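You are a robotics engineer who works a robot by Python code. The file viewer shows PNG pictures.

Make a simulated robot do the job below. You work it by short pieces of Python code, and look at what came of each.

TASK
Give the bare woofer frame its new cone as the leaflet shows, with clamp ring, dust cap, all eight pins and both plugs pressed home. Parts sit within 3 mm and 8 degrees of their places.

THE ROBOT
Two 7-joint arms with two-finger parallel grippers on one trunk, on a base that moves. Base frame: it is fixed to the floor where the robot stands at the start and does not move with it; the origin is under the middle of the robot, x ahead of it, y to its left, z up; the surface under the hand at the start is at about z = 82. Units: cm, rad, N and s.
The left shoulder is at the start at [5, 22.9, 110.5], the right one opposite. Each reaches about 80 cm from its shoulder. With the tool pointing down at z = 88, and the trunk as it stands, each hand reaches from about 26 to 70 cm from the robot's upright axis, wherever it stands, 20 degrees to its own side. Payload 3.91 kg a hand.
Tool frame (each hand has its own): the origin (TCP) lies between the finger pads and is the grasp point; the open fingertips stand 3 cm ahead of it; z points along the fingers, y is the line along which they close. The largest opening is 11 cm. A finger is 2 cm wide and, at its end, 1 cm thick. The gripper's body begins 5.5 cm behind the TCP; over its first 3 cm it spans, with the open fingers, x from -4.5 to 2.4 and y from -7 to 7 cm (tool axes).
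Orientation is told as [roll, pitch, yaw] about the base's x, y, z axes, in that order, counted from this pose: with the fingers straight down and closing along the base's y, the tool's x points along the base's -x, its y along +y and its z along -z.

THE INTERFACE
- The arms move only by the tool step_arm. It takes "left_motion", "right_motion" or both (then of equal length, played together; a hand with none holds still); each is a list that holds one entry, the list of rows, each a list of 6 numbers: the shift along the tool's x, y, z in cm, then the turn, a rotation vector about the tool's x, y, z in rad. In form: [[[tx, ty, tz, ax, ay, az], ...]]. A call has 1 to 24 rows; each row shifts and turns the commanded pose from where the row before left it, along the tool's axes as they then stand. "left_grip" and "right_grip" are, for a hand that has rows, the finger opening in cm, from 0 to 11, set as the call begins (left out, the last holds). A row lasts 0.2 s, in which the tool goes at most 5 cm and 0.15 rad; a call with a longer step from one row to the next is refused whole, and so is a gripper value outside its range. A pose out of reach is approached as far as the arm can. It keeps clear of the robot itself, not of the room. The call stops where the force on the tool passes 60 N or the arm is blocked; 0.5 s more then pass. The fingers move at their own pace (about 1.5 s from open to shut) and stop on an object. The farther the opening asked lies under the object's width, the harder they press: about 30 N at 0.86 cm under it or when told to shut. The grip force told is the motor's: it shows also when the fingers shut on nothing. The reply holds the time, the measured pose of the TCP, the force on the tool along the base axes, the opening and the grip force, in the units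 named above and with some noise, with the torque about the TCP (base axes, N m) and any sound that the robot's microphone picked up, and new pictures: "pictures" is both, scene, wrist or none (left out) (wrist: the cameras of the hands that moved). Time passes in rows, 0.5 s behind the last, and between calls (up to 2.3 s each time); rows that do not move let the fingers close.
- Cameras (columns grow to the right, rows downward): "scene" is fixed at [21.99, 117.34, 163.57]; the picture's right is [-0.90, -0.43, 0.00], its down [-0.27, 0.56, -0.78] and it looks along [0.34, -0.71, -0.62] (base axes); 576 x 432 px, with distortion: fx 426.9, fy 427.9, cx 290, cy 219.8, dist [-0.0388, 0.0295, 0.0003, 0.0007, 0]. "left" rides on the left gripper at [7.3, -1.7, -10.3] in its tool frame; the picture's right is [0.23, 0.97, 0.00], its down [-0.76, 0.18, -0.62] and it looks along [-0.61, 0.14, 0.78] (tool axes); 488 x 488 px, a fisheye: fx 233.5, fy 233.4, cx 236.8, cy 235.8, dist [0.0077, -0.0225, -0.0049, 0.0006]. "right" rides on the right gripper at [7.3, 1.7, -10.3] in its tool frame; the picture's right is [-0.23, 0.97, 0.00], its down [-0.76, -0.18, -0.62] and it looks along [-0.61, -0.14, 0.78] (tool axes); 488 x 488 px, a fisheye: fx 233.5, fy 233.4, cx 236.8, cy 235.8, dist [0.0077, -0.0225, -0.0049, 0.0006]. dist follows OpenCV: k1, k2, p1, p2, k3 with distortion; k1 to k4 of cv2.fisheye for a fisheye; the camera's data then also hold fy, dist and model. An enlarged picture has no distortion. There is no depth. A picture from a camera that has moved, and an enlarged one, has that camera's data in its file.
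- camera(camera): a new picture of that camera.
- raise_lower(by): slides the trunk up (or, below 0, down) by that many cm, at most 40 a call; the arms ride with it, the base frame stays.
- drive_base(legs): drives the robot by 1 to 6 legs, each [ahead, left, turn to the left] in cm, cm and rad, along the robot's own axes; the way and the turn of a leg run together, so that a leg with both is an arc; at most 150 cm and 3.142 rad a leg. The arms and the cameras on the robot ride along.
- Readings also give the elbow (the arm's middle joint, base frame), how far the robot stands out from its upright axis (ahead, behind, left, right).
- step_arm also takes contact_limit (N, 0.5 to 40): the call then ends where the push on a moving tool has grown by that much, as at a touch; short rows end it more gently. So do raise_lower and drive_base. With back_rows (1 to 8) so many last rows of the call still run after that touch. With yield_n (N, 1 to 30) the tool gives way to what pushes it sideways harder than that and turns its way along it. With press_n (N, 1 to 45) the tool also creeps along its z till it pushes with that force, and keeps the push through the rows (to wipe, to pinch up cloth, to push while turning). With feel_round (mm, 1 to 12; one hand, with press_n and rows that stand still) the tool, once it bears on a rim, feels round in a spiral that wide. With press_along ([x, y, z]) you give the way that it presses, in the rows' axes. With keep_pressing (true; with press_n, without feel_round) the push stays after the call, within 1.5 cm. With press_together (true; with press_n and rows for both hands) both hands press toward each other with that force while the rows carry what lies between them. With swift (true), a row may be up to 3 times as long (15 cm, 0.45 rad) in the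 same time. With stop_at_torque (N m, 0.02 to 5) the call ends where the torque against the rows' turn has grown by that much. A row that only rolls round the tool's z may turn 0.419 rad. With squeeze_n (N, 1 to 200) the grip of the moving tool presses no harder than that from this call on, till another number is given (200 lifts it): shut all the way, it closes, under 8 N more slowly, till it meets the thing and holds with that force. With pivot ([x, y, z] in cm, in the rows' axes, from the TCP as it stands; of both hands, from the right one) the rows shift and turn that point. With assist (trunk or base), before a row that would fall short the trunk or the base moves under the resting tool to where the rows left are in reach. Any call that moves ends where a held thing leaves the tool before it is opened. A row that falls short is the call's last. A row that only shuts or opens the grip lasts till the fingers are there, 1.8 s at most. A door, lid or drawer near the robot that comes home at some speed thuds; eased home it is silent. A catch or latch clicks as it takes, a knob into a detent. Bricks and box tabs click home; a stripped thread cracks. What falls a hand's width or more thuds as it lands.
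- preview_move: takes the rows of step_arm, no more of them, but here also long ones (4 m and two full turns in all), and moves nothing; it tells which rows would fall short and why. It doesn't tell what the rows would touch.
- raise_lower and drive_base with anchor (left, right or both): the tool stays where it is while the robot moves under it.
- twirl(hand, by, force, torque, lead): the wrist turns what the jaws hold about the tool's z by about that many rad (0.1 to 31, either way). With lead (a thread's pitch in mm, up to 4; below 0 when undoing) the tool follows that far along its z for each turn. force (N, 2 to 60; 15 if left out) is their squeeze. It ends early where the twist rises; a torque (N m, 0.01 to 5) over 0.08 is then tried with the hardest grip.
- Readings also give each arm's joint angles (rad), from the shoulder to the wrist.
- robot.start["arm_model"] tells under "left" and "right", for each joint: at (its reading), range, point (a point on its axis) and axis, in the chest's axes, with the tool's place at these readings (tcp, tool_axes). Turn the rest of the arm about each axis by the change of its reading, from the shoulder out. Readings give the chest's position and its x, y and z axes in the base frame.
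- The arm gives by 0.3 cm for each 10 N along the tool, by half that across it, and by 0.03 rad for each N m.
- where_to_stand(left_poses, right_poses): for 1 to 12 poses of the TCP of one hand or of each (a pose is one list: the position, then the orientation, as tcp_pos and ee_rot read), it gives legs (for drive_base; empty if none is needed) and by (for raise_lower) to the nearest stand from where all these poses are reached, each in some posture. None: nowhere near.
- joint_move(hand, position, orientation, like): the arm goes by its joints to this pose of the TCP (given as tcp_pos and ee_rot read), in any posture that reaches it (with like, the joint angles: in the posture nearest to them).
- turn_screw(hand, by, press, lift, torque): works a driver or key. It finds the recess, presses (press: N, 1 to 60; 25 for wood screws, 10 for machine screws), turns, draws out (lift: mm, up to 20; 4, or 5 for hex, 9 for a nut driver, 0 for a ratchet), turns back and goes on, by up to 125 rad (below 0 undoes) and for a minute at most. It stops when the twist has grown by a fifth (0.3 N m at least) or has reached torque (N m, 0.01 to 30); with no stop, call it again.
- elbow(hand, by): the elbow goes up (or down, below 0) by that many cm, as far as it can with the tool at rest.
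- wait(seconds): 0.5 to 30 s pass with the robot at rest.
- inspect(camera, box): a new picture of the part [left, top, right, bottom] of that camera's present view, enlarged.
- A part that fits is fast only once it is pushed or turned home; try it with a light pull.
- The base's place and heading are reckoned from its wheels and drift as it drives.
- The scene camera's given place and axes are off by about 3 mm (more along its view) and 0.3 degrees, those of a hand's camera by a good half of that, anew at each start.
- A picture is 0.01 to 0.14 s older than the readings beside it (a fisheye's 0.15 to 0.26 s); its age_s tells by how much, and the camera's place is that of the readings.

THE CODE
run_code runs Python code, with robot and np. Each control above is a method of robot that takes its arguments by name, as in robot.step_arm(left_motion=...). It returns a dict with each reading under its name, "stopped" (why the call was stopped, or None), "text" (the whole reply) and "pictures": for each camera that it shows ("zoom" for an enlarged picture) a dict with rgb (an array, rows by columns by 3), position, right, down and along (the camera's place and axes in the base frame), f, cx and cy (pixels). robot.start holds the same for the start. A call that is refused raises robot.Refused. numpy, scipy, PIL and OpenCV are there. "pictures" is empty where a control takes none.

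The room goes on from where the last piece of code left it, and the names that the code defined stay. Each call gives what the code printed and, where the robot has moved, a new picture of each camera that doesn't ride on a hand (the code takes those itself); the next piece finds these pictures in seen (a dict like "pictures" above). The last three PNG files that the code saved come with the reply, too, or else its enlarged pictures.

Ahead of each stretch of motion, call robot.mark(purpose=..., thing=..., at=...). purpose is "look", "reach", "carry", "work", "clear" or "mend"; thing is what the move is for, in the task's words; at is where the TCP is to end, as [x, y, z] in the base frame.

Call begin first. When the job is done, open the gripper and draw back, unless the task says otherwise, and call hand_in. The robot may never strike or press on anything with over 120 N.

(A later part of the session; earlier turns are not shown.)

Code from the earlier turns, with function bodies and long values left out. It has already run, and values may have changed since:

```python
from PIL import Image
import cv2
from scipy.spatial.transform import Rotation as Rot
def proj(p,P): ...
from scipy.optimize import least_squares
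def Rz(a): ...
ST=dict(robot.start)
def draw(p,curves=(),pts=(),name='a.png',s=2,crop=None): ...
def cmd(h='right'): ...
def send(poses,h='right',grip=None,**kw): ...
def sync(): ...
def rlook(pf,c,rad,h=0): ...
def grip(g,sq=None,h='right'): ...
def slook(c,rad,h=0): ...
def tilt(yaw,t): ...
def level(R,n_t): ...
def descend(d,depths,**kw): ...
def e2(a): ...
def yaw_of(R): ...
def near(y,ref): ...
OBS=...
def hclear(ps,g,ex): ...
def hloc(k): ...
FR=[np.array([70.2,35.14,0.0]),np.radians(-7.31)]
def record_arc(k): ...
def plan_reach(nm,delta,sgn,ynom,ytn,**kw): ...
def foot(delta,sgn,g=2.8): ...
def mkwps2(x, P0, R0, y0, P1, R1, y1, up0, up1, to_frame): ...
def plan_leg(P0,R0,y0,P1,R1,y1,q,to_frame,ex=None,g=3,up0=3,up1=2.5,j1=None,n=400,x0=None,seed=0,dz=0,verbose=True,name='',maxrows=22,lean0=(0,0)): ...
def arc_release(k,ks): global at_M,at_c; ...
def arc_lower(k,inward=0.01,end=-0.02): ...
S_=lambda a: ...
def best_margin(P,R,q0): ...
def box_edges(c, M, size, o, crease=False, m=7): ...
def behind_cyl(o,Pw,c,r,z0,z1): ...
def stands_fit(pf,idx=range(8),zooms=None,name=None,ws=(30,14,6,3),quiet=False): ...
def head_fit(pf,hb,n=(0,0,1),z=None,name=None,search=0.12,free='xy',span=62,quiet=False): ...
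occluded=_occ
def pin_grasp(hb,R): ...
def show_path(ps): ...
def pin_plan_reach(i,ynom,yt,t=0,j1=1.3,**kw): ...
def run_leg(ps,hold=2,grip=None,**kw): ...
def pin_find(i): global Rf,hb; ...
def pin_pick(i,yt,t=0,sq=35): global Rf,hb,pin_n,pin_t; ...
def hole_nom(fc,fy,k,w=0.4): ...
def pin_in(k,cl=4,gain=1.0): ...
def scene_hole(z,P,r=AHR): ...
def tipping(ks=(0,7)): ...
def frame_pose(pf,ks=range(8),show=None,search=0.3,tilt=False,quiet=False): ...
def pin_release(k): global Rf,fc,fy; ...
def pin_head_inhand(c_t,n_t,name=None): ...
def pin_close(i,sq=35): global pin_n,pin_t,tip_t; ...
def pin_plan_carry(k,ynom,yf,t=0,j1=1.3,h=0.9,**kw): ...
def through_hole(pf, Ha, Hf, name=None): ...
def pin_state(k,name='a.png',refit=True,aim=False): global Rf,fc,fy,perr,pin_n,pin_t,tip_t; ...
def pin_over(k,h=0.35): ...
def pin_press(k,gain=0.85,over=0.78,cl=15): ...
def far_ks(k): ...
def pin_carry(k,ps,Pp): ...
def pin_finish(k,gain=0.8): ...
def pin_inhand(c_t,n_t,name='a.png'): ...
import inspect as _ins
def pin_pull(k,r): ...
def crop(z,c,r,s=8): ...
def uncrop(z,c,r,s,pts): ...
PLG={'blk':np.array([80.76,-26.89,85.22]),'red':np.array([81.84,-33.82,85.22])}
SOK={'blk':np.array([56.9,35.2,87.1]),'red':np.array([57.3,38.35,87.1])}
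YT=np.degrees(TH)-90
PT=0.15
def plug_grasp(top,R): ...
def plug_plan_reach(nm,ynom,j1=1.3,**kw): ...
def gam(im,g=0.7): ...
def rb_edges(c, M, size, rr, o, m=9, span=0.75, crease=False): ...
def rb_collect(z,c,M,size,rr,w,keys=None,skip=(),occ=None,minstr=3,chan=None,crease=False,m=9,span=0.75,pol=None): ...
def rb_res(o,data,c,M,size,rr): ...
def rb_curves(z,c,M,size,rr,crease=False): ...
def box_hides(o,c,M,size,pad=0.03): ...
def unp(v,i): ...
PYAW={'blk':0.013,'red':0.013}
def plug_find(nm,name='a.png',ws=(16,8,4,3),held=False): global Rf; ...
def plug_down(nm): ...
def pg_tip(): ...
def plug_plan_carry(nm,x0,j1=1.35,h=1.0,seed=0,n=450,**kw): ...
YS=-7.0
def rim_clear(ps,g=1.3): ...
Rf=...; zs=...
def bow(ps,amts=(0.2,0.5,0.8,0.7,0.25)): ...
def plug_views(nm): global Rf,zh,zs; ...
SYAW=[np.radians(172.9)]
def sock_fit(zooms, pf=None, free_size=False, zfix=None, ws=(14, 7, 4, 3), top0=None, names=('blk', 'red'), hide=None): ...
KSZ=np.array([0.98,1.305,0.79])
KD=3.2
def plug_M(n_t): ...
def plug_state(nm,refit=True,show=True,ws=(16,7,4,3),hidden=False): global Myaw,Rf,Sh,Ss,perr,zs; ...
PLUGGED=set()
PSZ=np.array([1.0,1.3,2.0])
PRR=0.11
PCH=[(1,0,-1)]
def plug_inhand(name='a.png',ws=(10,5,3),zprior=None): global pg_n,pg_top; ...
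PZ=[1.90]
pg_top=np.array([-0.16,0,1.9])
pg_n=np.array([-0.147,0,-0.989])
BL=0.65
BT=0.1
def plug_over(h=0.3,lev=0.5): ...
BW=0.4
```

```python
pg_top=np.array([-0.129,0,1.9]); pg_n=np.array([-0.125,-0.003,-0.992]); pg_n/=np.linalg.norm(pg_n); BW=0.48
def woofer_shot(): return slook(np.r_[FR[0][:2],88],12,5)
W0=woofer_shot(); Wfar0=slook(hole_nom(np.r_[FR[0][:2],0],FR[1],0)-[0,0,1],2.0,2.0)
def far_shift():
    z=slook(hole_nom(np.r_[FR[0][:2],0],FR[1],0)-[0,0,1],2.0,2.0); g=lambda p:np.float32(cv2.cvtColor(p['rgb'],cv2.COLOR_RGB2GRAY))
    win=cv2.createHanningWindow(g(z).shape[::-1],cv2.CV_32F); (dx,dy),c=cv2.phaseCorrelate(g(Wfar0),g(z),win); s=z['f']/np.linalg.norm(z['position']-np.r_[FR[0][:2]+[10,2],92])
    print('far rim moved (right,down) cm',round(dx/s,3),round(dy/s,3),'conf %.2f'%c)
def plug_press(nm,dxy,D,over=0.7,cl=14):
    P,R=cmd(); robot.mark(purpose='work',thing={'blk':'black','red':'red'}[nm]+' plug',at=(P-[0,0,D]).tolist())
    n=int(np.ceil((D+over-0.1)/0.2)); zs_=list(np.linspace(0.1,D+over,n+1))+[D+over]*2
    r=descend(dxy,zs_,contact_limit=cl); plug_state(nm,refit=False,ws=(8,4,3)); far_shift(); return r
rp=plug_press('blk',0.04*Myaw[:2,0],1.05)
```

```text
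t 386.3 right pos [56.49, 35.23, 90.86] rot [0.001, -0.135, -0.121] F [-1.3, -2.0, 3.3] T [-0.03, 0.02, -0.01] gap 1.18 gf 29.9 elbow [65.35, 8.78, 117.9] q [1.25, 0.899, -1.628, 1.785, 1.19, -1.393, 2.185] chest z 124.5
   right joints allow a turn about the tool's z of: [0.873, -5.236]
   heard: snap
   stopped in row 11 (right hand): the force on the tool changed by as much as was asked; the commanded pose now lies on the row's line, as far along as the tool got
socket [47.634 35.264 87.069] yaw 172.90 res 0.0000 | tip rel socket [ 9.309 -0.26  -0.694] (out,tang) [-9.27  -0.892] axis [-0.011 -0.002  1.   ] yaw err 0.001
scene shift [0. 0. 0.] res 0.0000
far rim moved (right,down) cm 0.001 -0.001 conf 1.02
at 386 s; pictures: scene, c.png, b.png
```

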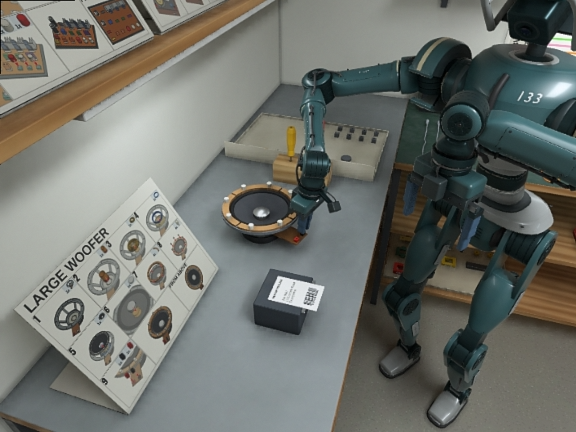

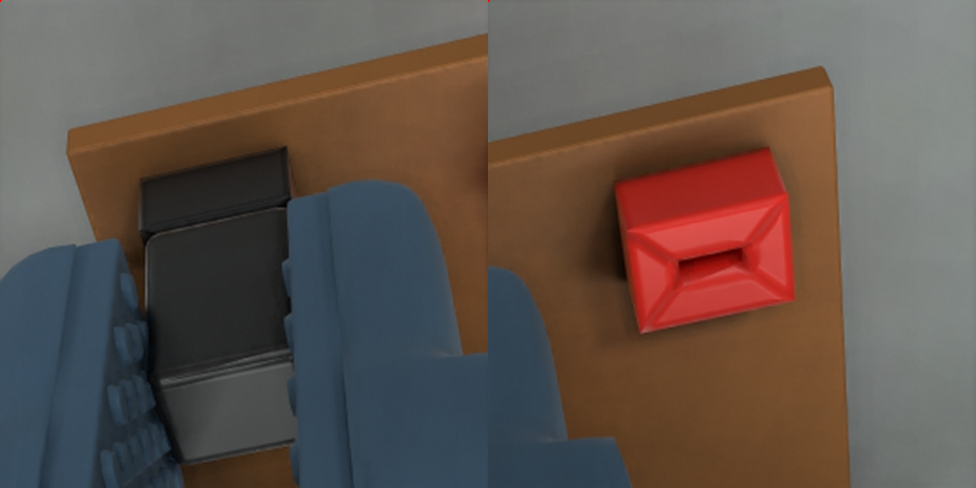

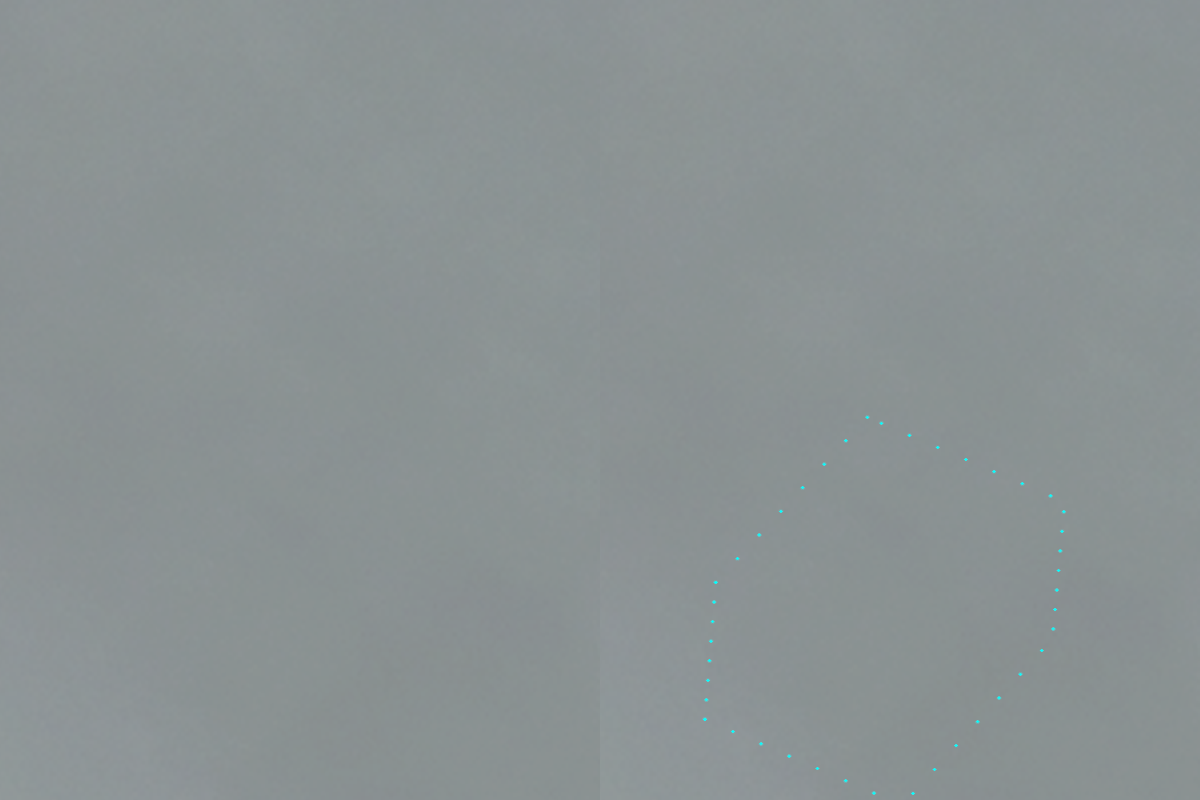

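```python
def sock_reset(): SOK['blk']=np.array([57.0,35.12,87.08]); SOK['red']=SOK['blk']-KD*Rz(SYAW[0])[:,1]
_src=_ins.getsource(sock_fit).replace("0.3*(v[3]-SYAW[0])]]","0.3*(v[3]-SYAW[0])],0.02*(v[:2]-xy0)]").replace("    def un_(v,nm):","    xy0=v[:2].copy()\n    def un_(v,nm):",1).replace("loss='cauchy',f_scale=0.0015*w+0.006)","loss='cauchy',f_scale=0.0015*w+0.006,bounds=(np.r_[xy0-0.6,z0-0.4,-9,0,0,0,0],np.r_[xy0+0.6,z0+0.4,9,9,9,9,9]))")
exec(_src)
sock_reset(); plug_state('blk',refit=False,ws=(20,12,6,4,3)); h0=perr[2]
def plug_pull(nm,r):
    F=r['right_contact_force'][2] if r['stopped'] else r.get('right_mean force',r['right_contact_force'])[2]; h0=perr[2]; up=F/22+0.12
    r2=descend([0,0],[-0.4*up,-0.75*up,-0.95*up,-up,-up,-up]); plug_state(nm,refit=False,ws=(14,8,4,3)); far_shift()
    ok=r2['right_mean force'][2]<-1.8 and perr[2]-h0<0.1; print('HOLDS' if ok else 'CHECK', r2['right_mean force'],round(perr[2]-h0,3)); return ok
if -0.8<h0<-0.5: ok=plug_pull('blk',rp)
```

```text
socket [56.901 34.998 87.03 ] yaw 172.58 res 0.0021 | tip rel socket [ 0.042  0.006 -0.656] (out,tang) [-0.041 -0.011] axis [-0.011 -0.002  1.   ] yaw err 0.007
scene shift [0.039 0.041 0.   ] res 0.0028
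t 387.5 right pos [56.52, 35.23, 90.87] rot [0.0, -0.133, -0.12] F [-2.5, 0.2, -4.0] T [0.0, 0.16, 0.03] gap 1.18 gf 30.3 elbow [65.57, 8.76, 117.87] q [1.25, 0.902, -1.627, 1.785, 1.194, -1.391, 2.183] chest z 124.5
   left_mean force: [-0.22, -0.33, 0.21]
   right_mean force: [-2.75, 0.37, -4.27]
   right joints allow a turn about the tool's z of: [0.873, -5.236]
   off cmd [-0.01  0.19 -0.29] [-0.     0.003  0.003]
socket [56.945 35.159 87.036] yaw 172.78 res 0.0025 | tip rel socket [ 0.039  0.007 -0.639] (out,tang) [-0.038 -0.011] axis [-0.007 -0.003  1.   ] yaw err 0.006
scene shift [-0.006 -0.113 -0.   ] res 0.0023
far rim moved (right,down) cm -0.0 -0.001 conf 1.01
HOLDS [-2.75, 0.37, -4.27] 0.016
at 388 s; pictures: scene, c.png, b.png
```

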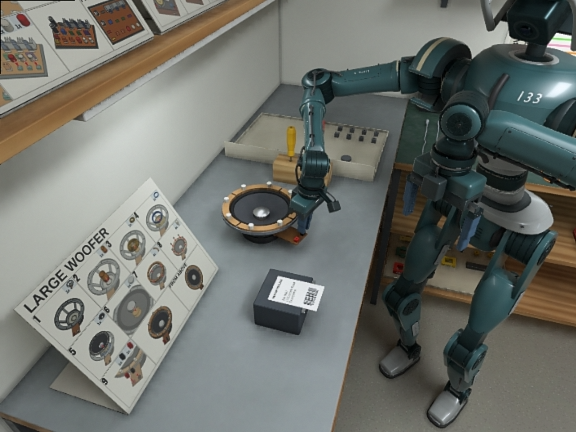

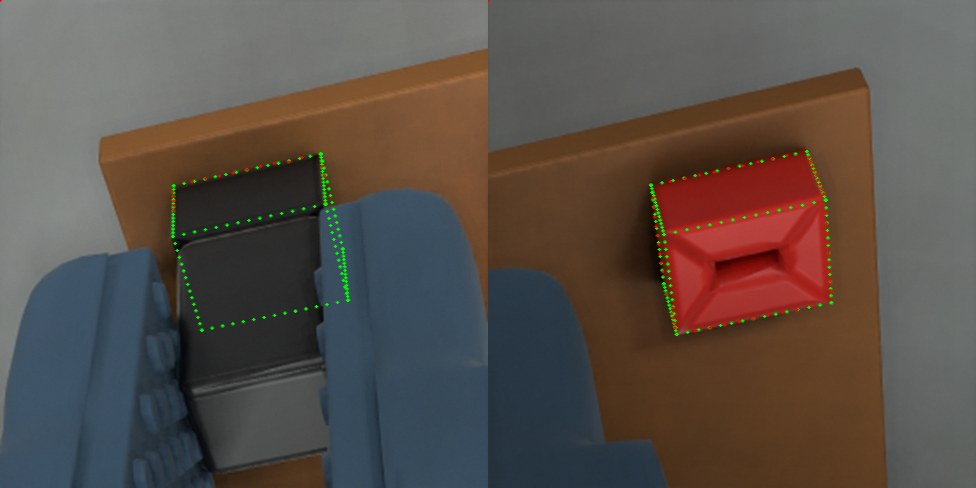

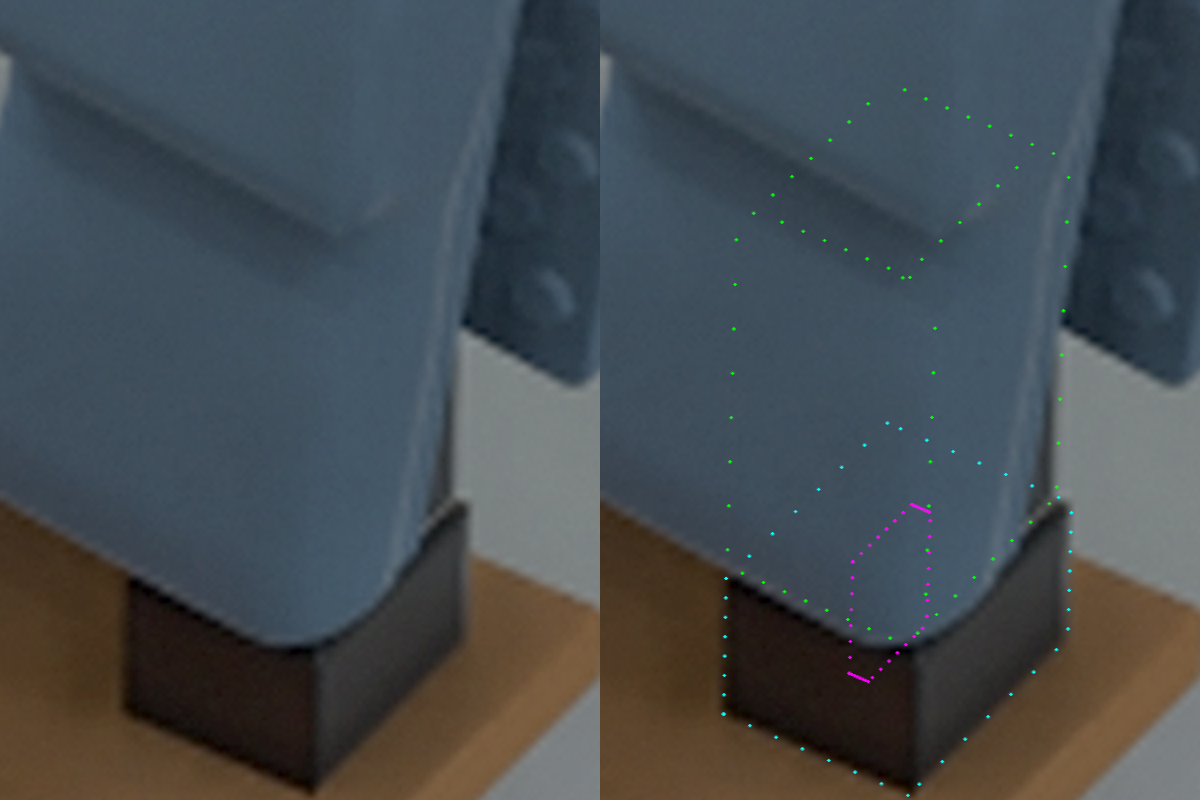

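```python
def plug_release(nm,g=2.8):
    global Rf
    P,R=cmd(); robot.mark(purpose='clear',thing={'blk':'black','red':'red'}[nm]+' plug',at=(P+[0,0,4]).tolist())
    r=send([(P,R)]*3,grip=g); Rf=sync(); PLUGGED.add(nm)
    z=rlook(Rf,0.5*(SOK['blk']+SOK['red'])-[0,0,0.8],2.8,2.8); Image.fromarray(gam(cv2.resize(z['rgb'],(976,976),interpolation=cv2.INTER_CUBIC))).save('a.png'); far_shift()
plug_release('blk')
PLG['red']=np.array([81.89,-33.83,85.28])
def plug_plan_reach(nm,ynom,j1=1.3,**kw):
    P,R=cmd(); y=near(yaw_of(R),np.radians(ynom)); Rg=tilt(np.radians(YT)+0.013,PT); Pg=plug_grasp(PLG[nm],Rg)
    ps,q,x=plan_leg(P,R,y,Pg+[0,0,1.8],Rg,np.radians(YT)+0.013,np.array(ST['right_joint angles']),False,g=2.8,up1=2,n=450,j1=j1,**kw); show_path(ps); return ps,Pg,q
cR=plug_plan_reach('red',YS,j1=1.35,up0=5,maxrows=23,x0=np.array([70,16,101,84,-5,100,81,-28,94,0.36,0.4,0.55,0.03,0.15]))
print(rim_clear(cR[0][:8],2.8).round(2))
```

```text
t 388.9 right pos [56.53, 35.23, 90.88] rot [0.0, -0.131, -0.122] F [-0.9, -0.3, -0.2] T [0.0, -0.03, -0.03] gap 2.80 gf 0.2 elbow [65.13, 8.64, 117.64] q [1.25, 0.902, -1.625, 1.785, 1.194, -1.391, 2.182] chest z 124.5
   left_mean force: [-0.18, -0.17, -0.02]
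   right_mean force: [-0.45, 0.04, 0.13]
   right joints allow a turn about the tool's z of: [0.873, -5.236]
   off cmd [-0.06  0.03 -0.03] [-0.     0.001 -0.002]
far rim moved (right,down) cm -0.0 -0.002 conf 1.02
 cost 17.9 23 rows arm 5.5 hand 2.9 wall 2.2 err 0.02 dq 0.12 mar 0.12 s6 0.94 L 89 q [ 1.58  1.98 -2.44  0.79  2.09 -0.94  1.22] lean [0.04 0.13] yawf [0.3  0.37 0.69]
61 26 92.2 | 61 26 95.0 | 62 25 97.5 | 66 22 98.8 | 69 19 99.5 | 72 15 99.6 | 74 12 99.6 | 77 8 99.5 | 80 5 99.4 | 82 1 99.2 | 83 -4 99.0 | 84 -8 98.8 | 83 -13 98.2 | 83 -17 97.2 | 82 -21 96.0 | 82 -26 94.8 | 81 -30 93.7 | 80 -34 93.0 | 79 -39 92.6 | 77 -43 92.0 | 76 -45 91.1 | 76 -45 89.4 | 76 -45 88.9
[0.82 0.79 1.31 1.68 2.61 3.3  3.08 5.01]
at 389 s; pictures: scene, a.png
```

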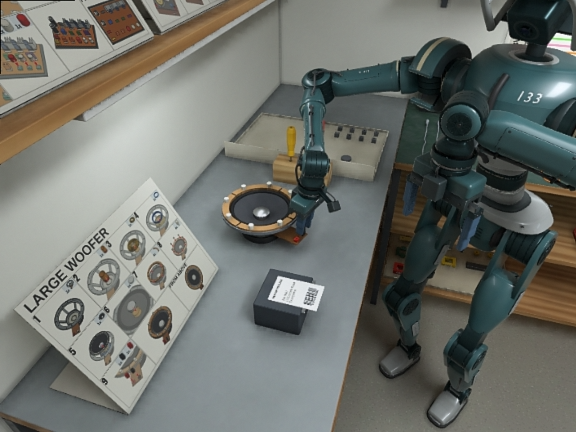

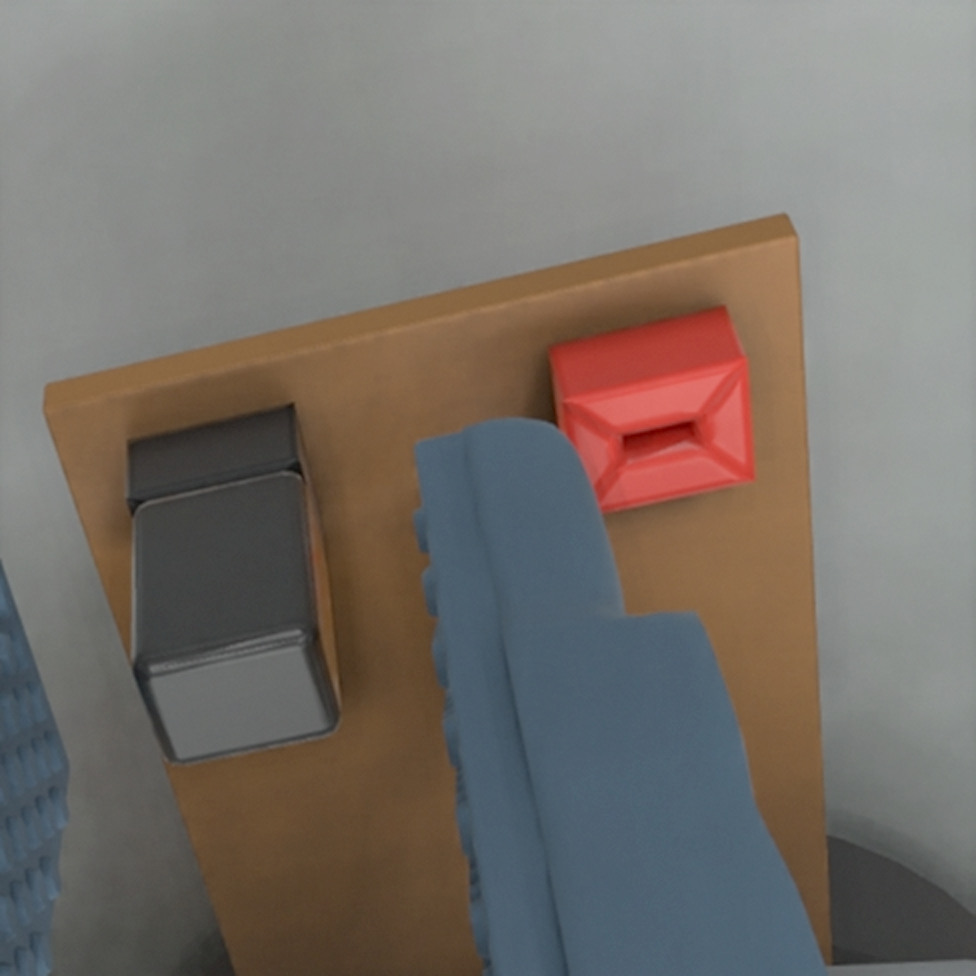

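```python
ps,Pg,q=cR; ps=list(ps); out=np.r_[e2(np.radians(172.8)),0]
for j,a in enumerate((0.3,0.7,0.6,0.4,0.2)): ps[j]=(ps[j][0]+a*out+[0,0,0.3*(j in (2,3))],ps[j][1])
print(rim_clear(ps[:6],2.8).round(2),np.linalg.norm(np.diff([p[0] for p in ps],axis=0),axis=1).max())
robot.mark(purpose='reach',thing='red plug',at=Pg.tolist()); r=run_leg(ps)
PSZ=np.array([0.97,1.28,1.97]); PRR=0.1
plug_find('red',ws=(30,16,8,4,3))
```

```text
[1.12 1.44 1.85 1.75 2.62 3.3 ] 4.708331422171978
t 394.0 right pos [81.81, -33.55, 88.99] rot [0.008, -0.143, -1.41] F [0.7, 0.8, 0.5] T [0.02, 0.02, -0.01] gap 2.80 gf 0.1 elbow [56.28, -22.19, 122.27] q [1.616, 2.018, -2.393, 0.791, 2.016, -0.967, 1.216] chest z 124.4
   right joints allow a turn about the tool's z of: [1.92, -4.189]
   off cmd [-0.01 -0.16  0.09] [ 0.008 -0.007  0.001]
plug top [ 81.914 -33.802  85.319] yaw 0.023 stand off [0.013 0.034] res 0.0025 in tool [0.352 0.123 3.781]
at 395 s; pictures: scene, a.png
```

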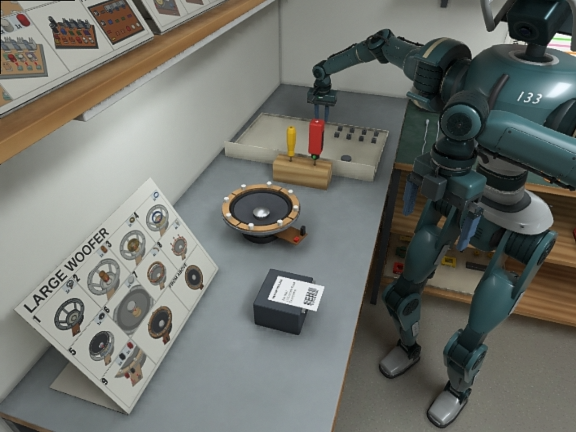

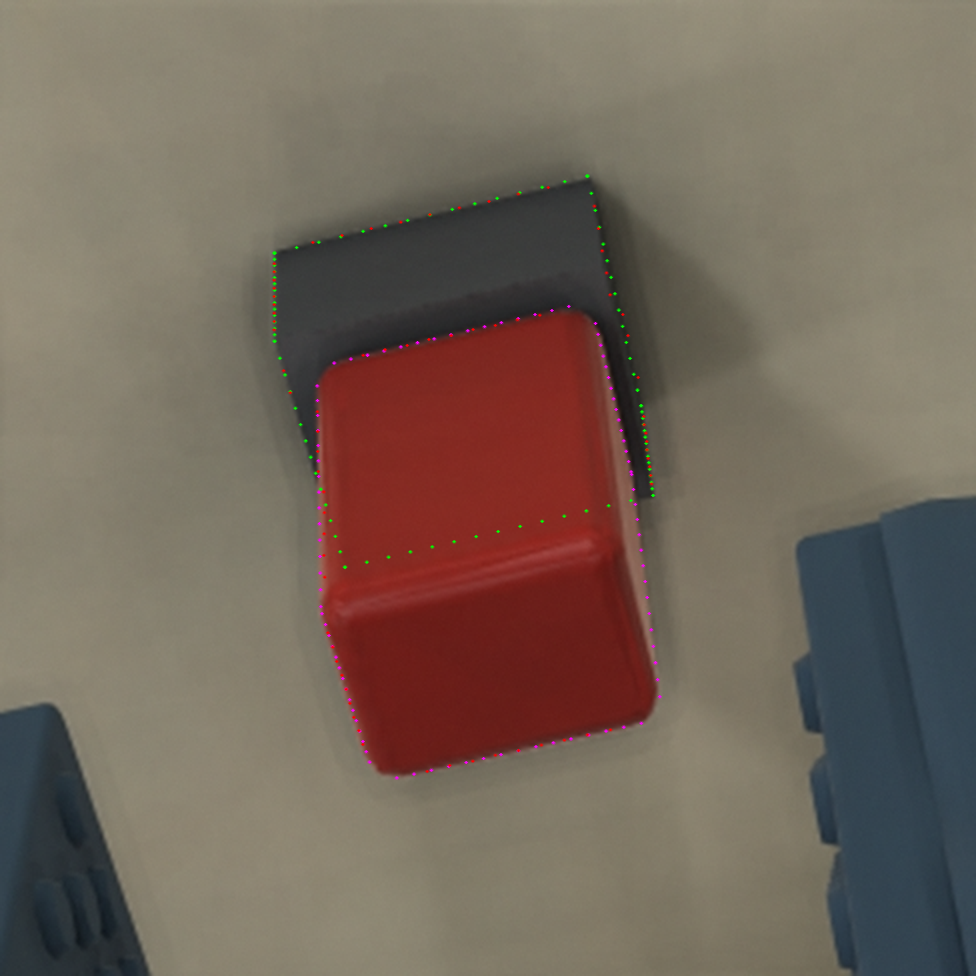

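```python
PYAW['red']=0.017
if plug_down('red'):
    P,R=cmd(); t_open=R.T@(PLG['red']-P)
    r=grip(0,35); plug_find('red',name='b.png',ws=(8,4,3),held=True); P,R=cmd(); t_shut=R.T@(PLG['red']-P)
    pg_top=0.5*(t_open+t_shut); pg_top[1]=0; pg_top[2]-=0.02; PZ[0]=pg_top[2]; pg_n=R.T@[0,0,1.]; pg_n[1]=0; pg_n/=np.linalg.norm(pg_n); print(pg_top,pg_n)
    PSZ=np.array([1.0,1.3,2.0]); PRR=0.11; OBS[9]=(OBS[9][0],1.0,83.4); sock_reset()
    cB=plug_plan_carry('red',[82,-30,93,84,-6,99,69,18,100.5,0.5,0.62,0.66,0.03,0.15],j1=1.3)
```

```text
t 396.1 right pos [81.87, -33.22, 87.01] rot [0.004, -0.153, -1.409] F [0.0, -0.2, 0.8] T [0.02, 0.0, 0.0] gap 2.80 gf 0.1 elbow [56.29, -21.76, 119.94] q [1.829, 2.03, -2.471, 0.73, 1.862, -0.993, 1.237] chest z 124.5
   left_mean force: [-0.13, -0.04, -0.67]
   right_mean force: [-0.31, -0.06, 0.15]
   right joints allow a turn about the tool's z of: [1.745, -4.189]
   off cmd [ 0.03  0.15 -0.13] [-0.002 -0.004 -0.002]
plug top [ 81.974 -33.984  85.3  ] yaw 0.026 stand off [0.016 0.026] res 0.0038 in tool [-0.28  -0.075  1.846]
error [-0.115 -0.075 -0.016]
t 396.9 right pos [81.86, -33.23, 87.01] rot [0.004, -0.153, -1.409] F [-0.9, -1.0, -0.4] T [-0.03, 0.04, -0.01] gap 1.18 gf 29.6 elbow [56.29, -21.76, 119.94] q [1.829, 2.03, -2.471, 0.73, 1.862, -0.993, 1.237] chest z 124.5
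   left_mean force: [-0.16, -0.08, 0.05]
   right_mean force: [-0.06, -0.45, 0.18]
   right joints allow a turn about the tool's z of: [1.745, -4.189]
   off cmd [-0.09  0.19 -0.07] [0.004 0.    0.001]
plug top [ 81.968 -33.967  85.369] yaw 0.009 stand off [ 0.034 -0.   ] res 0.0007 in tool [-0.263 -0.063  1.774]
[-0.271  0.     1.79 ] [-0.156  0.    -0.988]
 cost 26.3 24 rows arm 6.9 hand 2.8 wall 2.3 err 0.01 dq 0.12 mar 0.17 s6 1.01 L 91 q [ 1.3   0.81 -1.62  1.68  1.22 -1.43  2.16] lean [0.01 0.06] yawf [0.48 0.52 0.63]
76 -45 88.4 | 76 -45 90.4 | 77 -43 91.8 | 79 -39 92.7 | 80 -35 93.4 | 81 -31 94.2 | 82 -26 95.3 | 83 -22 96.4 | 83 -17 97.5 | 83 -13 98.4 | 84 -8 99.0 | 83 -4 99.4 | 81 0 99.8 | 79 5 100.1 | 77 8 100.3 | 74 12 100.5 | 72 16 100.7 | 69 20 100.7 | 67 23 100.6 | 65 26 99.2 | 63 29 96.9 | 62 30 94.9 | 62 30 93.0 | 62 30 92.5
at 397 s; pictures: scene, a.png, b.png
```

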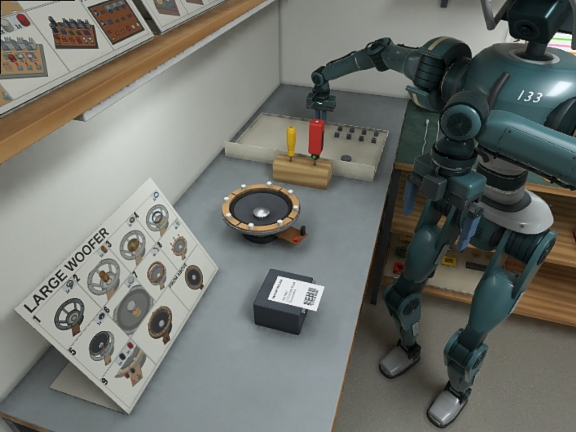

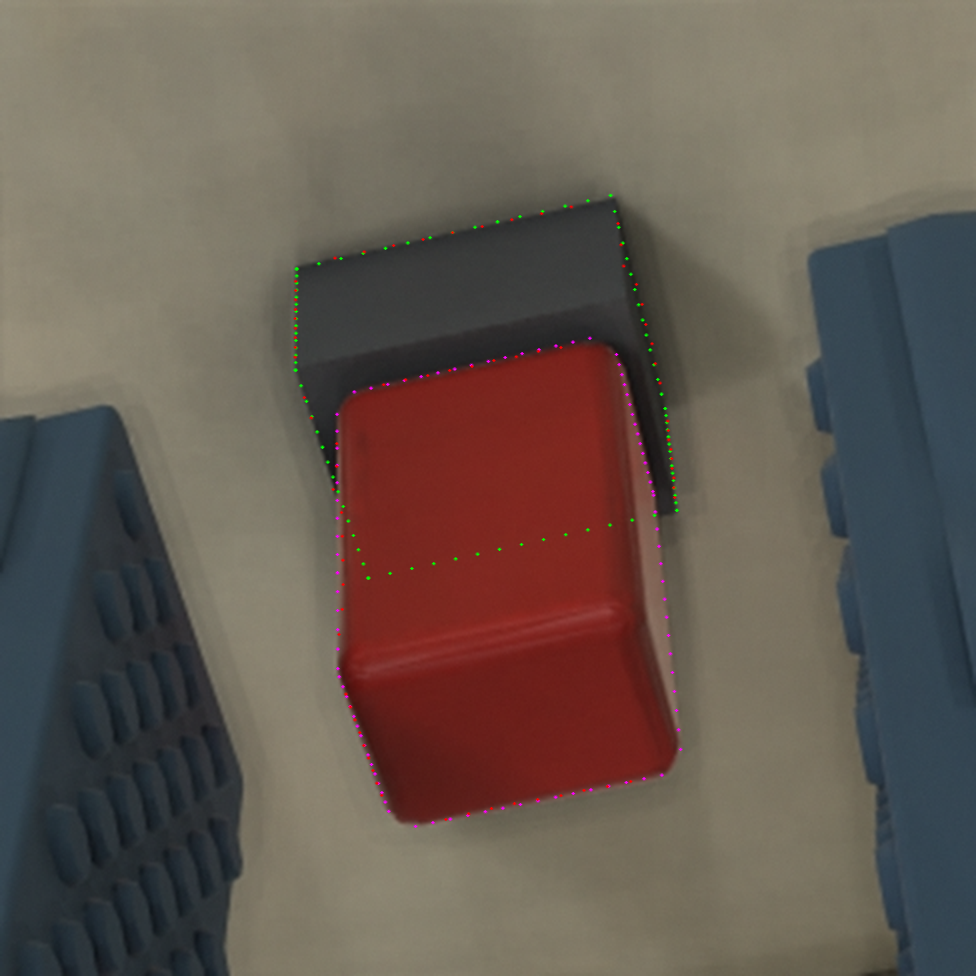

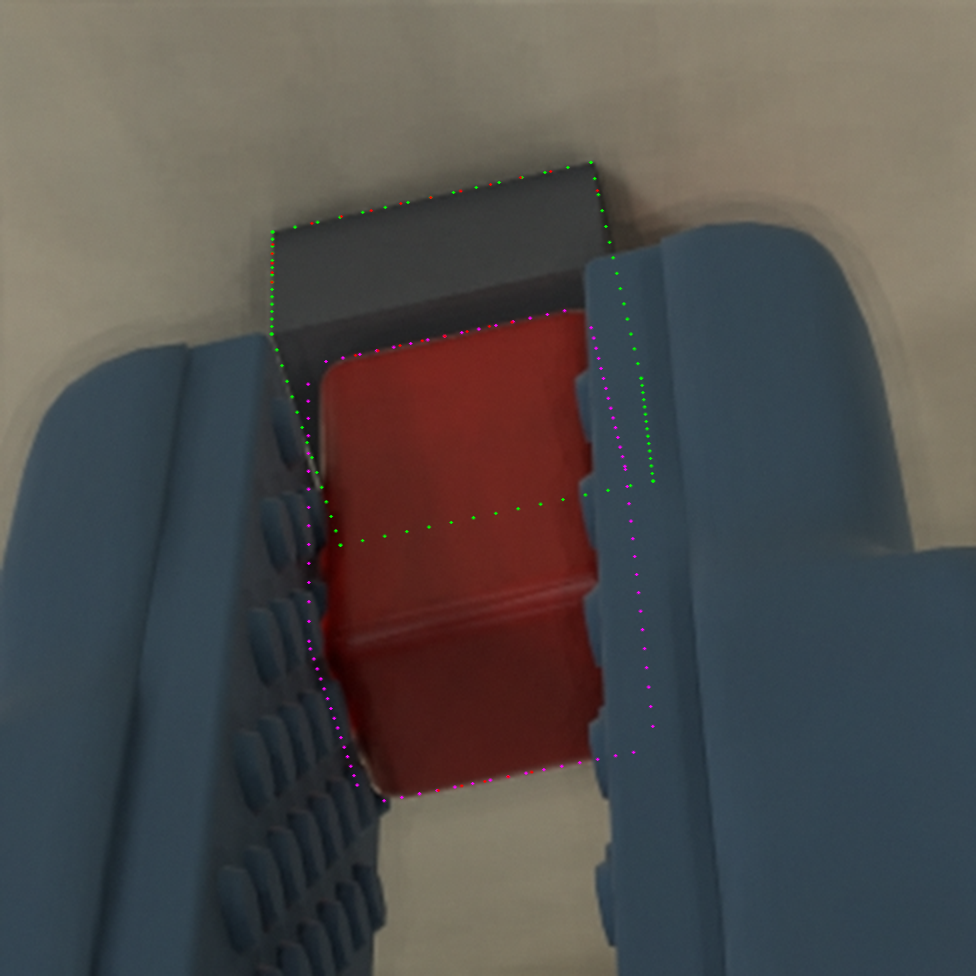

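```python
ps=bow(cB[0],(0.2,0.6,0.9,0.7,0.25)); Pp=cB[1]; sm=[((a[0]+2*b[0]+c[0])/4,b[1]) for a,b,c in zip(ps[:-2],ps[1:-1],ps[2:])]
cl=rim_clear(ps[-8:]); cs_=rim_clear(sm[-7:]); st=np.linalg.norm(np.diff([p[0] for p in ps],axis=0),axis=1).max(); print(cl.round(2),cs_.round(2),st)
if min(cl.min(),cs_.min())>0.8 and st<4.98:
    robot.mark(purpose='carry',thing='red plug',at=(Pp-[0,0,1.65]).tolist()); r=run_leg(ps)
    PCH[0]=(0.5,-1,0.5); plug_state('red',ws=(30,16,7,4,3))
```

```text
[4.47 4.15 3.71 2.77 1.86 1.49 1.   0.9 ] [4.45 4.06 3.43 2.52 1.4  1.21 1.04] 4.593749843401437
t 402.1 right pos [56.55, 38.48, 92.68] rot [0.008, -0.148, -0.123] F [0.0, -1.2, 0.3] T [0.02, -0.01, -0.01] gap 1.18 gf 30.3 elbow [64.49, 11.58, 119.08] q [1.337, 0.813, -1.662, 1.689, 1.246, -1.408, 2.168] chest z 124.5
   right joints allow a turn about the tool's z of: [0.873, -5.236]
   off cmd [-0.3   0.12  0.22] [0.009 0.008 0.   ]
plug in hand [-0.254 -0.001  1.79 ] [-0.128  0.003 -0.992] res 0.0006 [('-x+z', 10), ('+x-z', 13), ('+x+y', 5)]
socket [57.444 38.277 86.839] yaw 172.85 res 0.0043 | tip rel socket [-0.089  0.217  1.42 ] (out,tang) [ 0.115 -0.204] axis [-0.021 -0.001  1.   ] yaw err 0.002
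scene shift [-0.007 -0.255  0.   ] res 0.0034
at 403 s; pictures: scene, a.png, c.png, b.png
```

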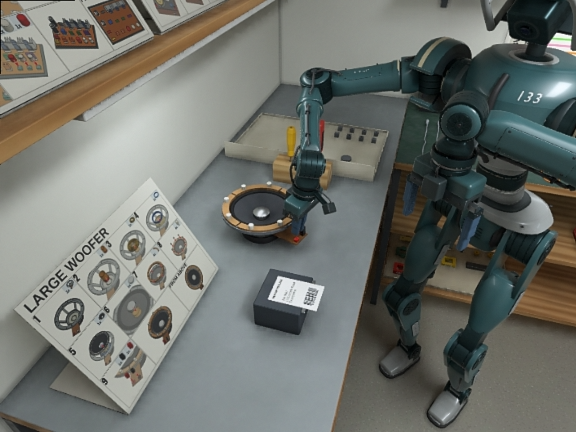

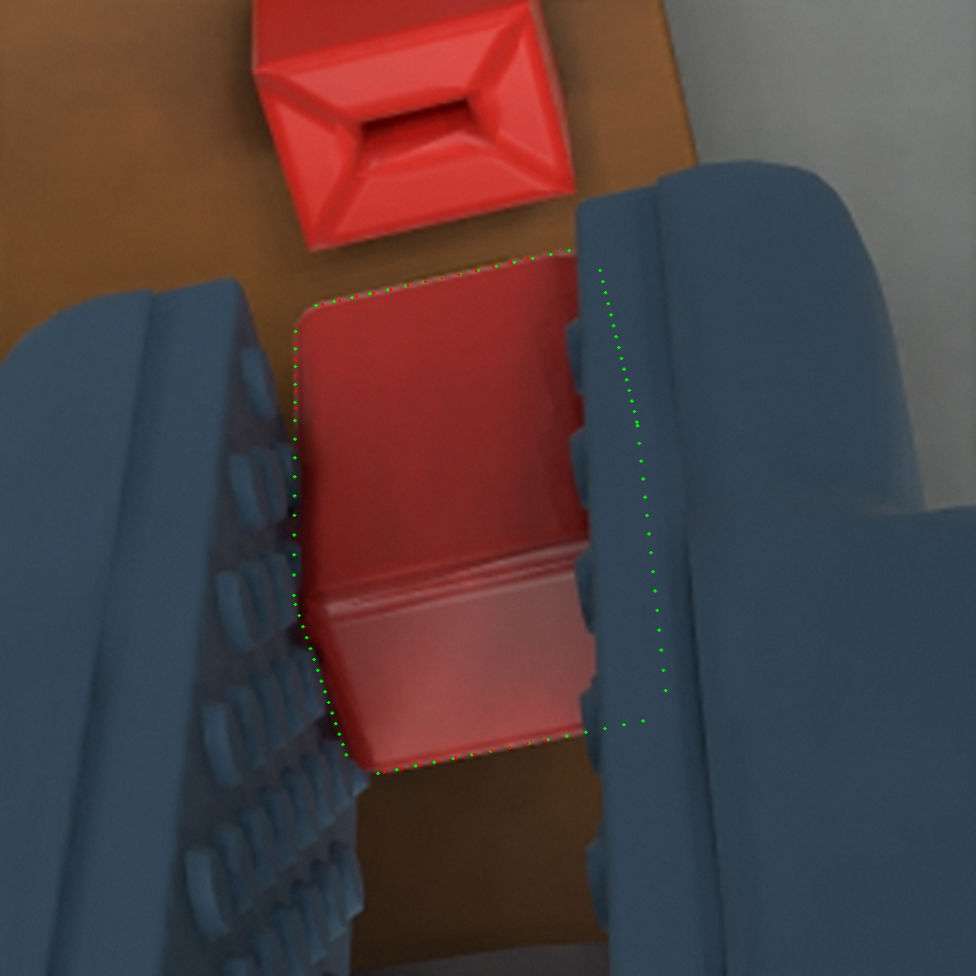

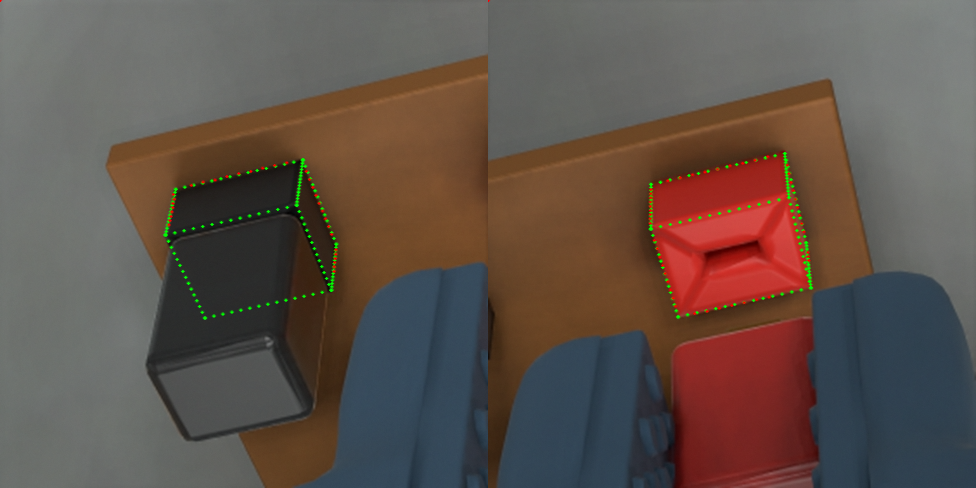

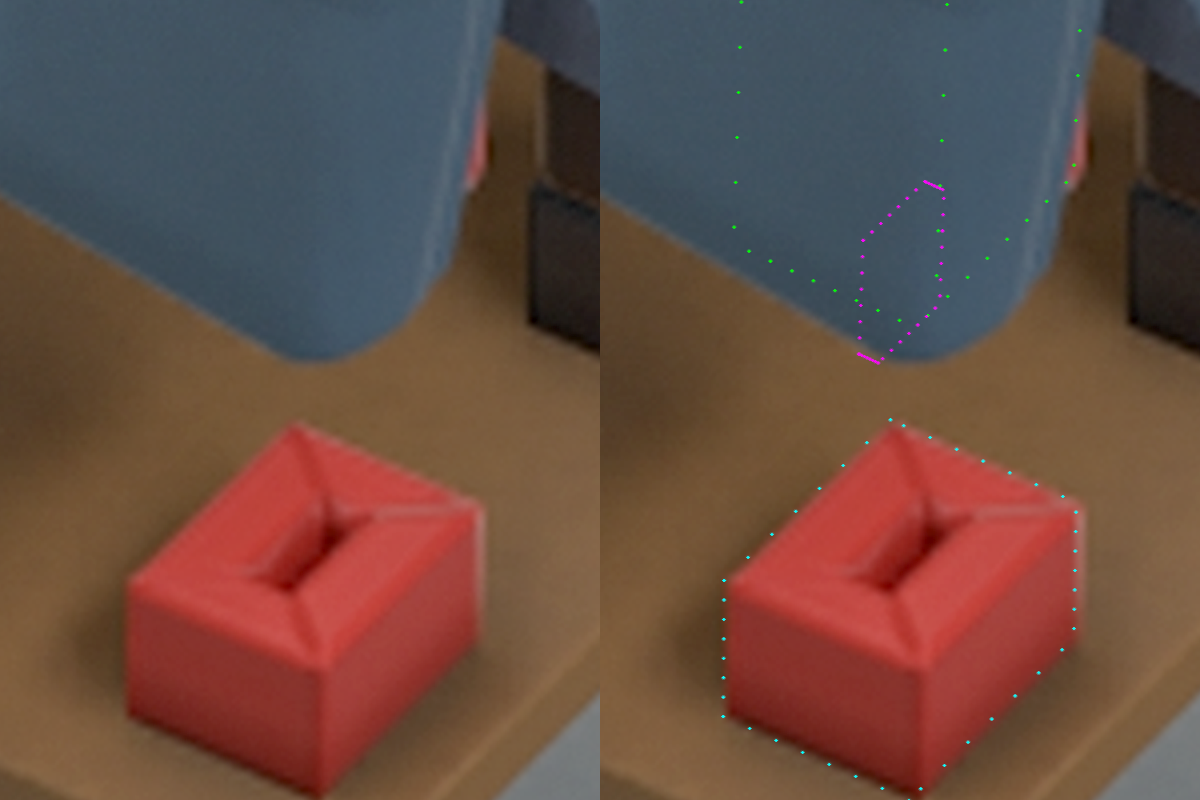

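```python
perr=perr-(-0.02*Myaw[:,0])
r=plug_over(0.38,lev=0.3); plug_state('red',refit=False,ws=(16,8,4,3))
P,R=cmd(); z=rlook(Rf,P+R@(pg_top-2.6*pg_n),1.3,2.6); M=R@plug_M(pg_n)
draw(z,[rb_curves(z,P+R@(pg_top-PSZ[2]/2*pg_n),M,PSZ,PRR)],name='a.png');
```

```text
t 403.6 right pos [56.77, 38.38, 91.75] rot [0.004, -0.149, -0.122] F [0.4, 0.7, 0.4] T [0.0, 0.02, 0.01] gap 1.18 gf 30.4 elbow [64.79, 11.41, 118.69] q [1.316, 0.813, -1.667, 1.679, 1.23, -1.389, 2.166] chest z 124.5
   left_mean force: [-0.19, -0.21, 0.28]
   right_mean force: [-0.3, 0.06, -0.14]
   right joints allow a turn about the tool's z of: [0.873, -5.236]
   off cmd [-0.15  0.05  0.14] [-0.002 -0.006  0.001]
socket [57.461 38.355 86.853] yaw 172.76 res 0.0038 | tip rel socket [0.037 0.016 0.442] (out,tang) [-0.035 -0.02 ] axis [-0.023 -0.001  1.   ] yaw err 0.003
scene shift [-0.024 -0.321  0.   ] res 0.0037
at 404 s; pictures: scene, c.png, b.png, a.png
```

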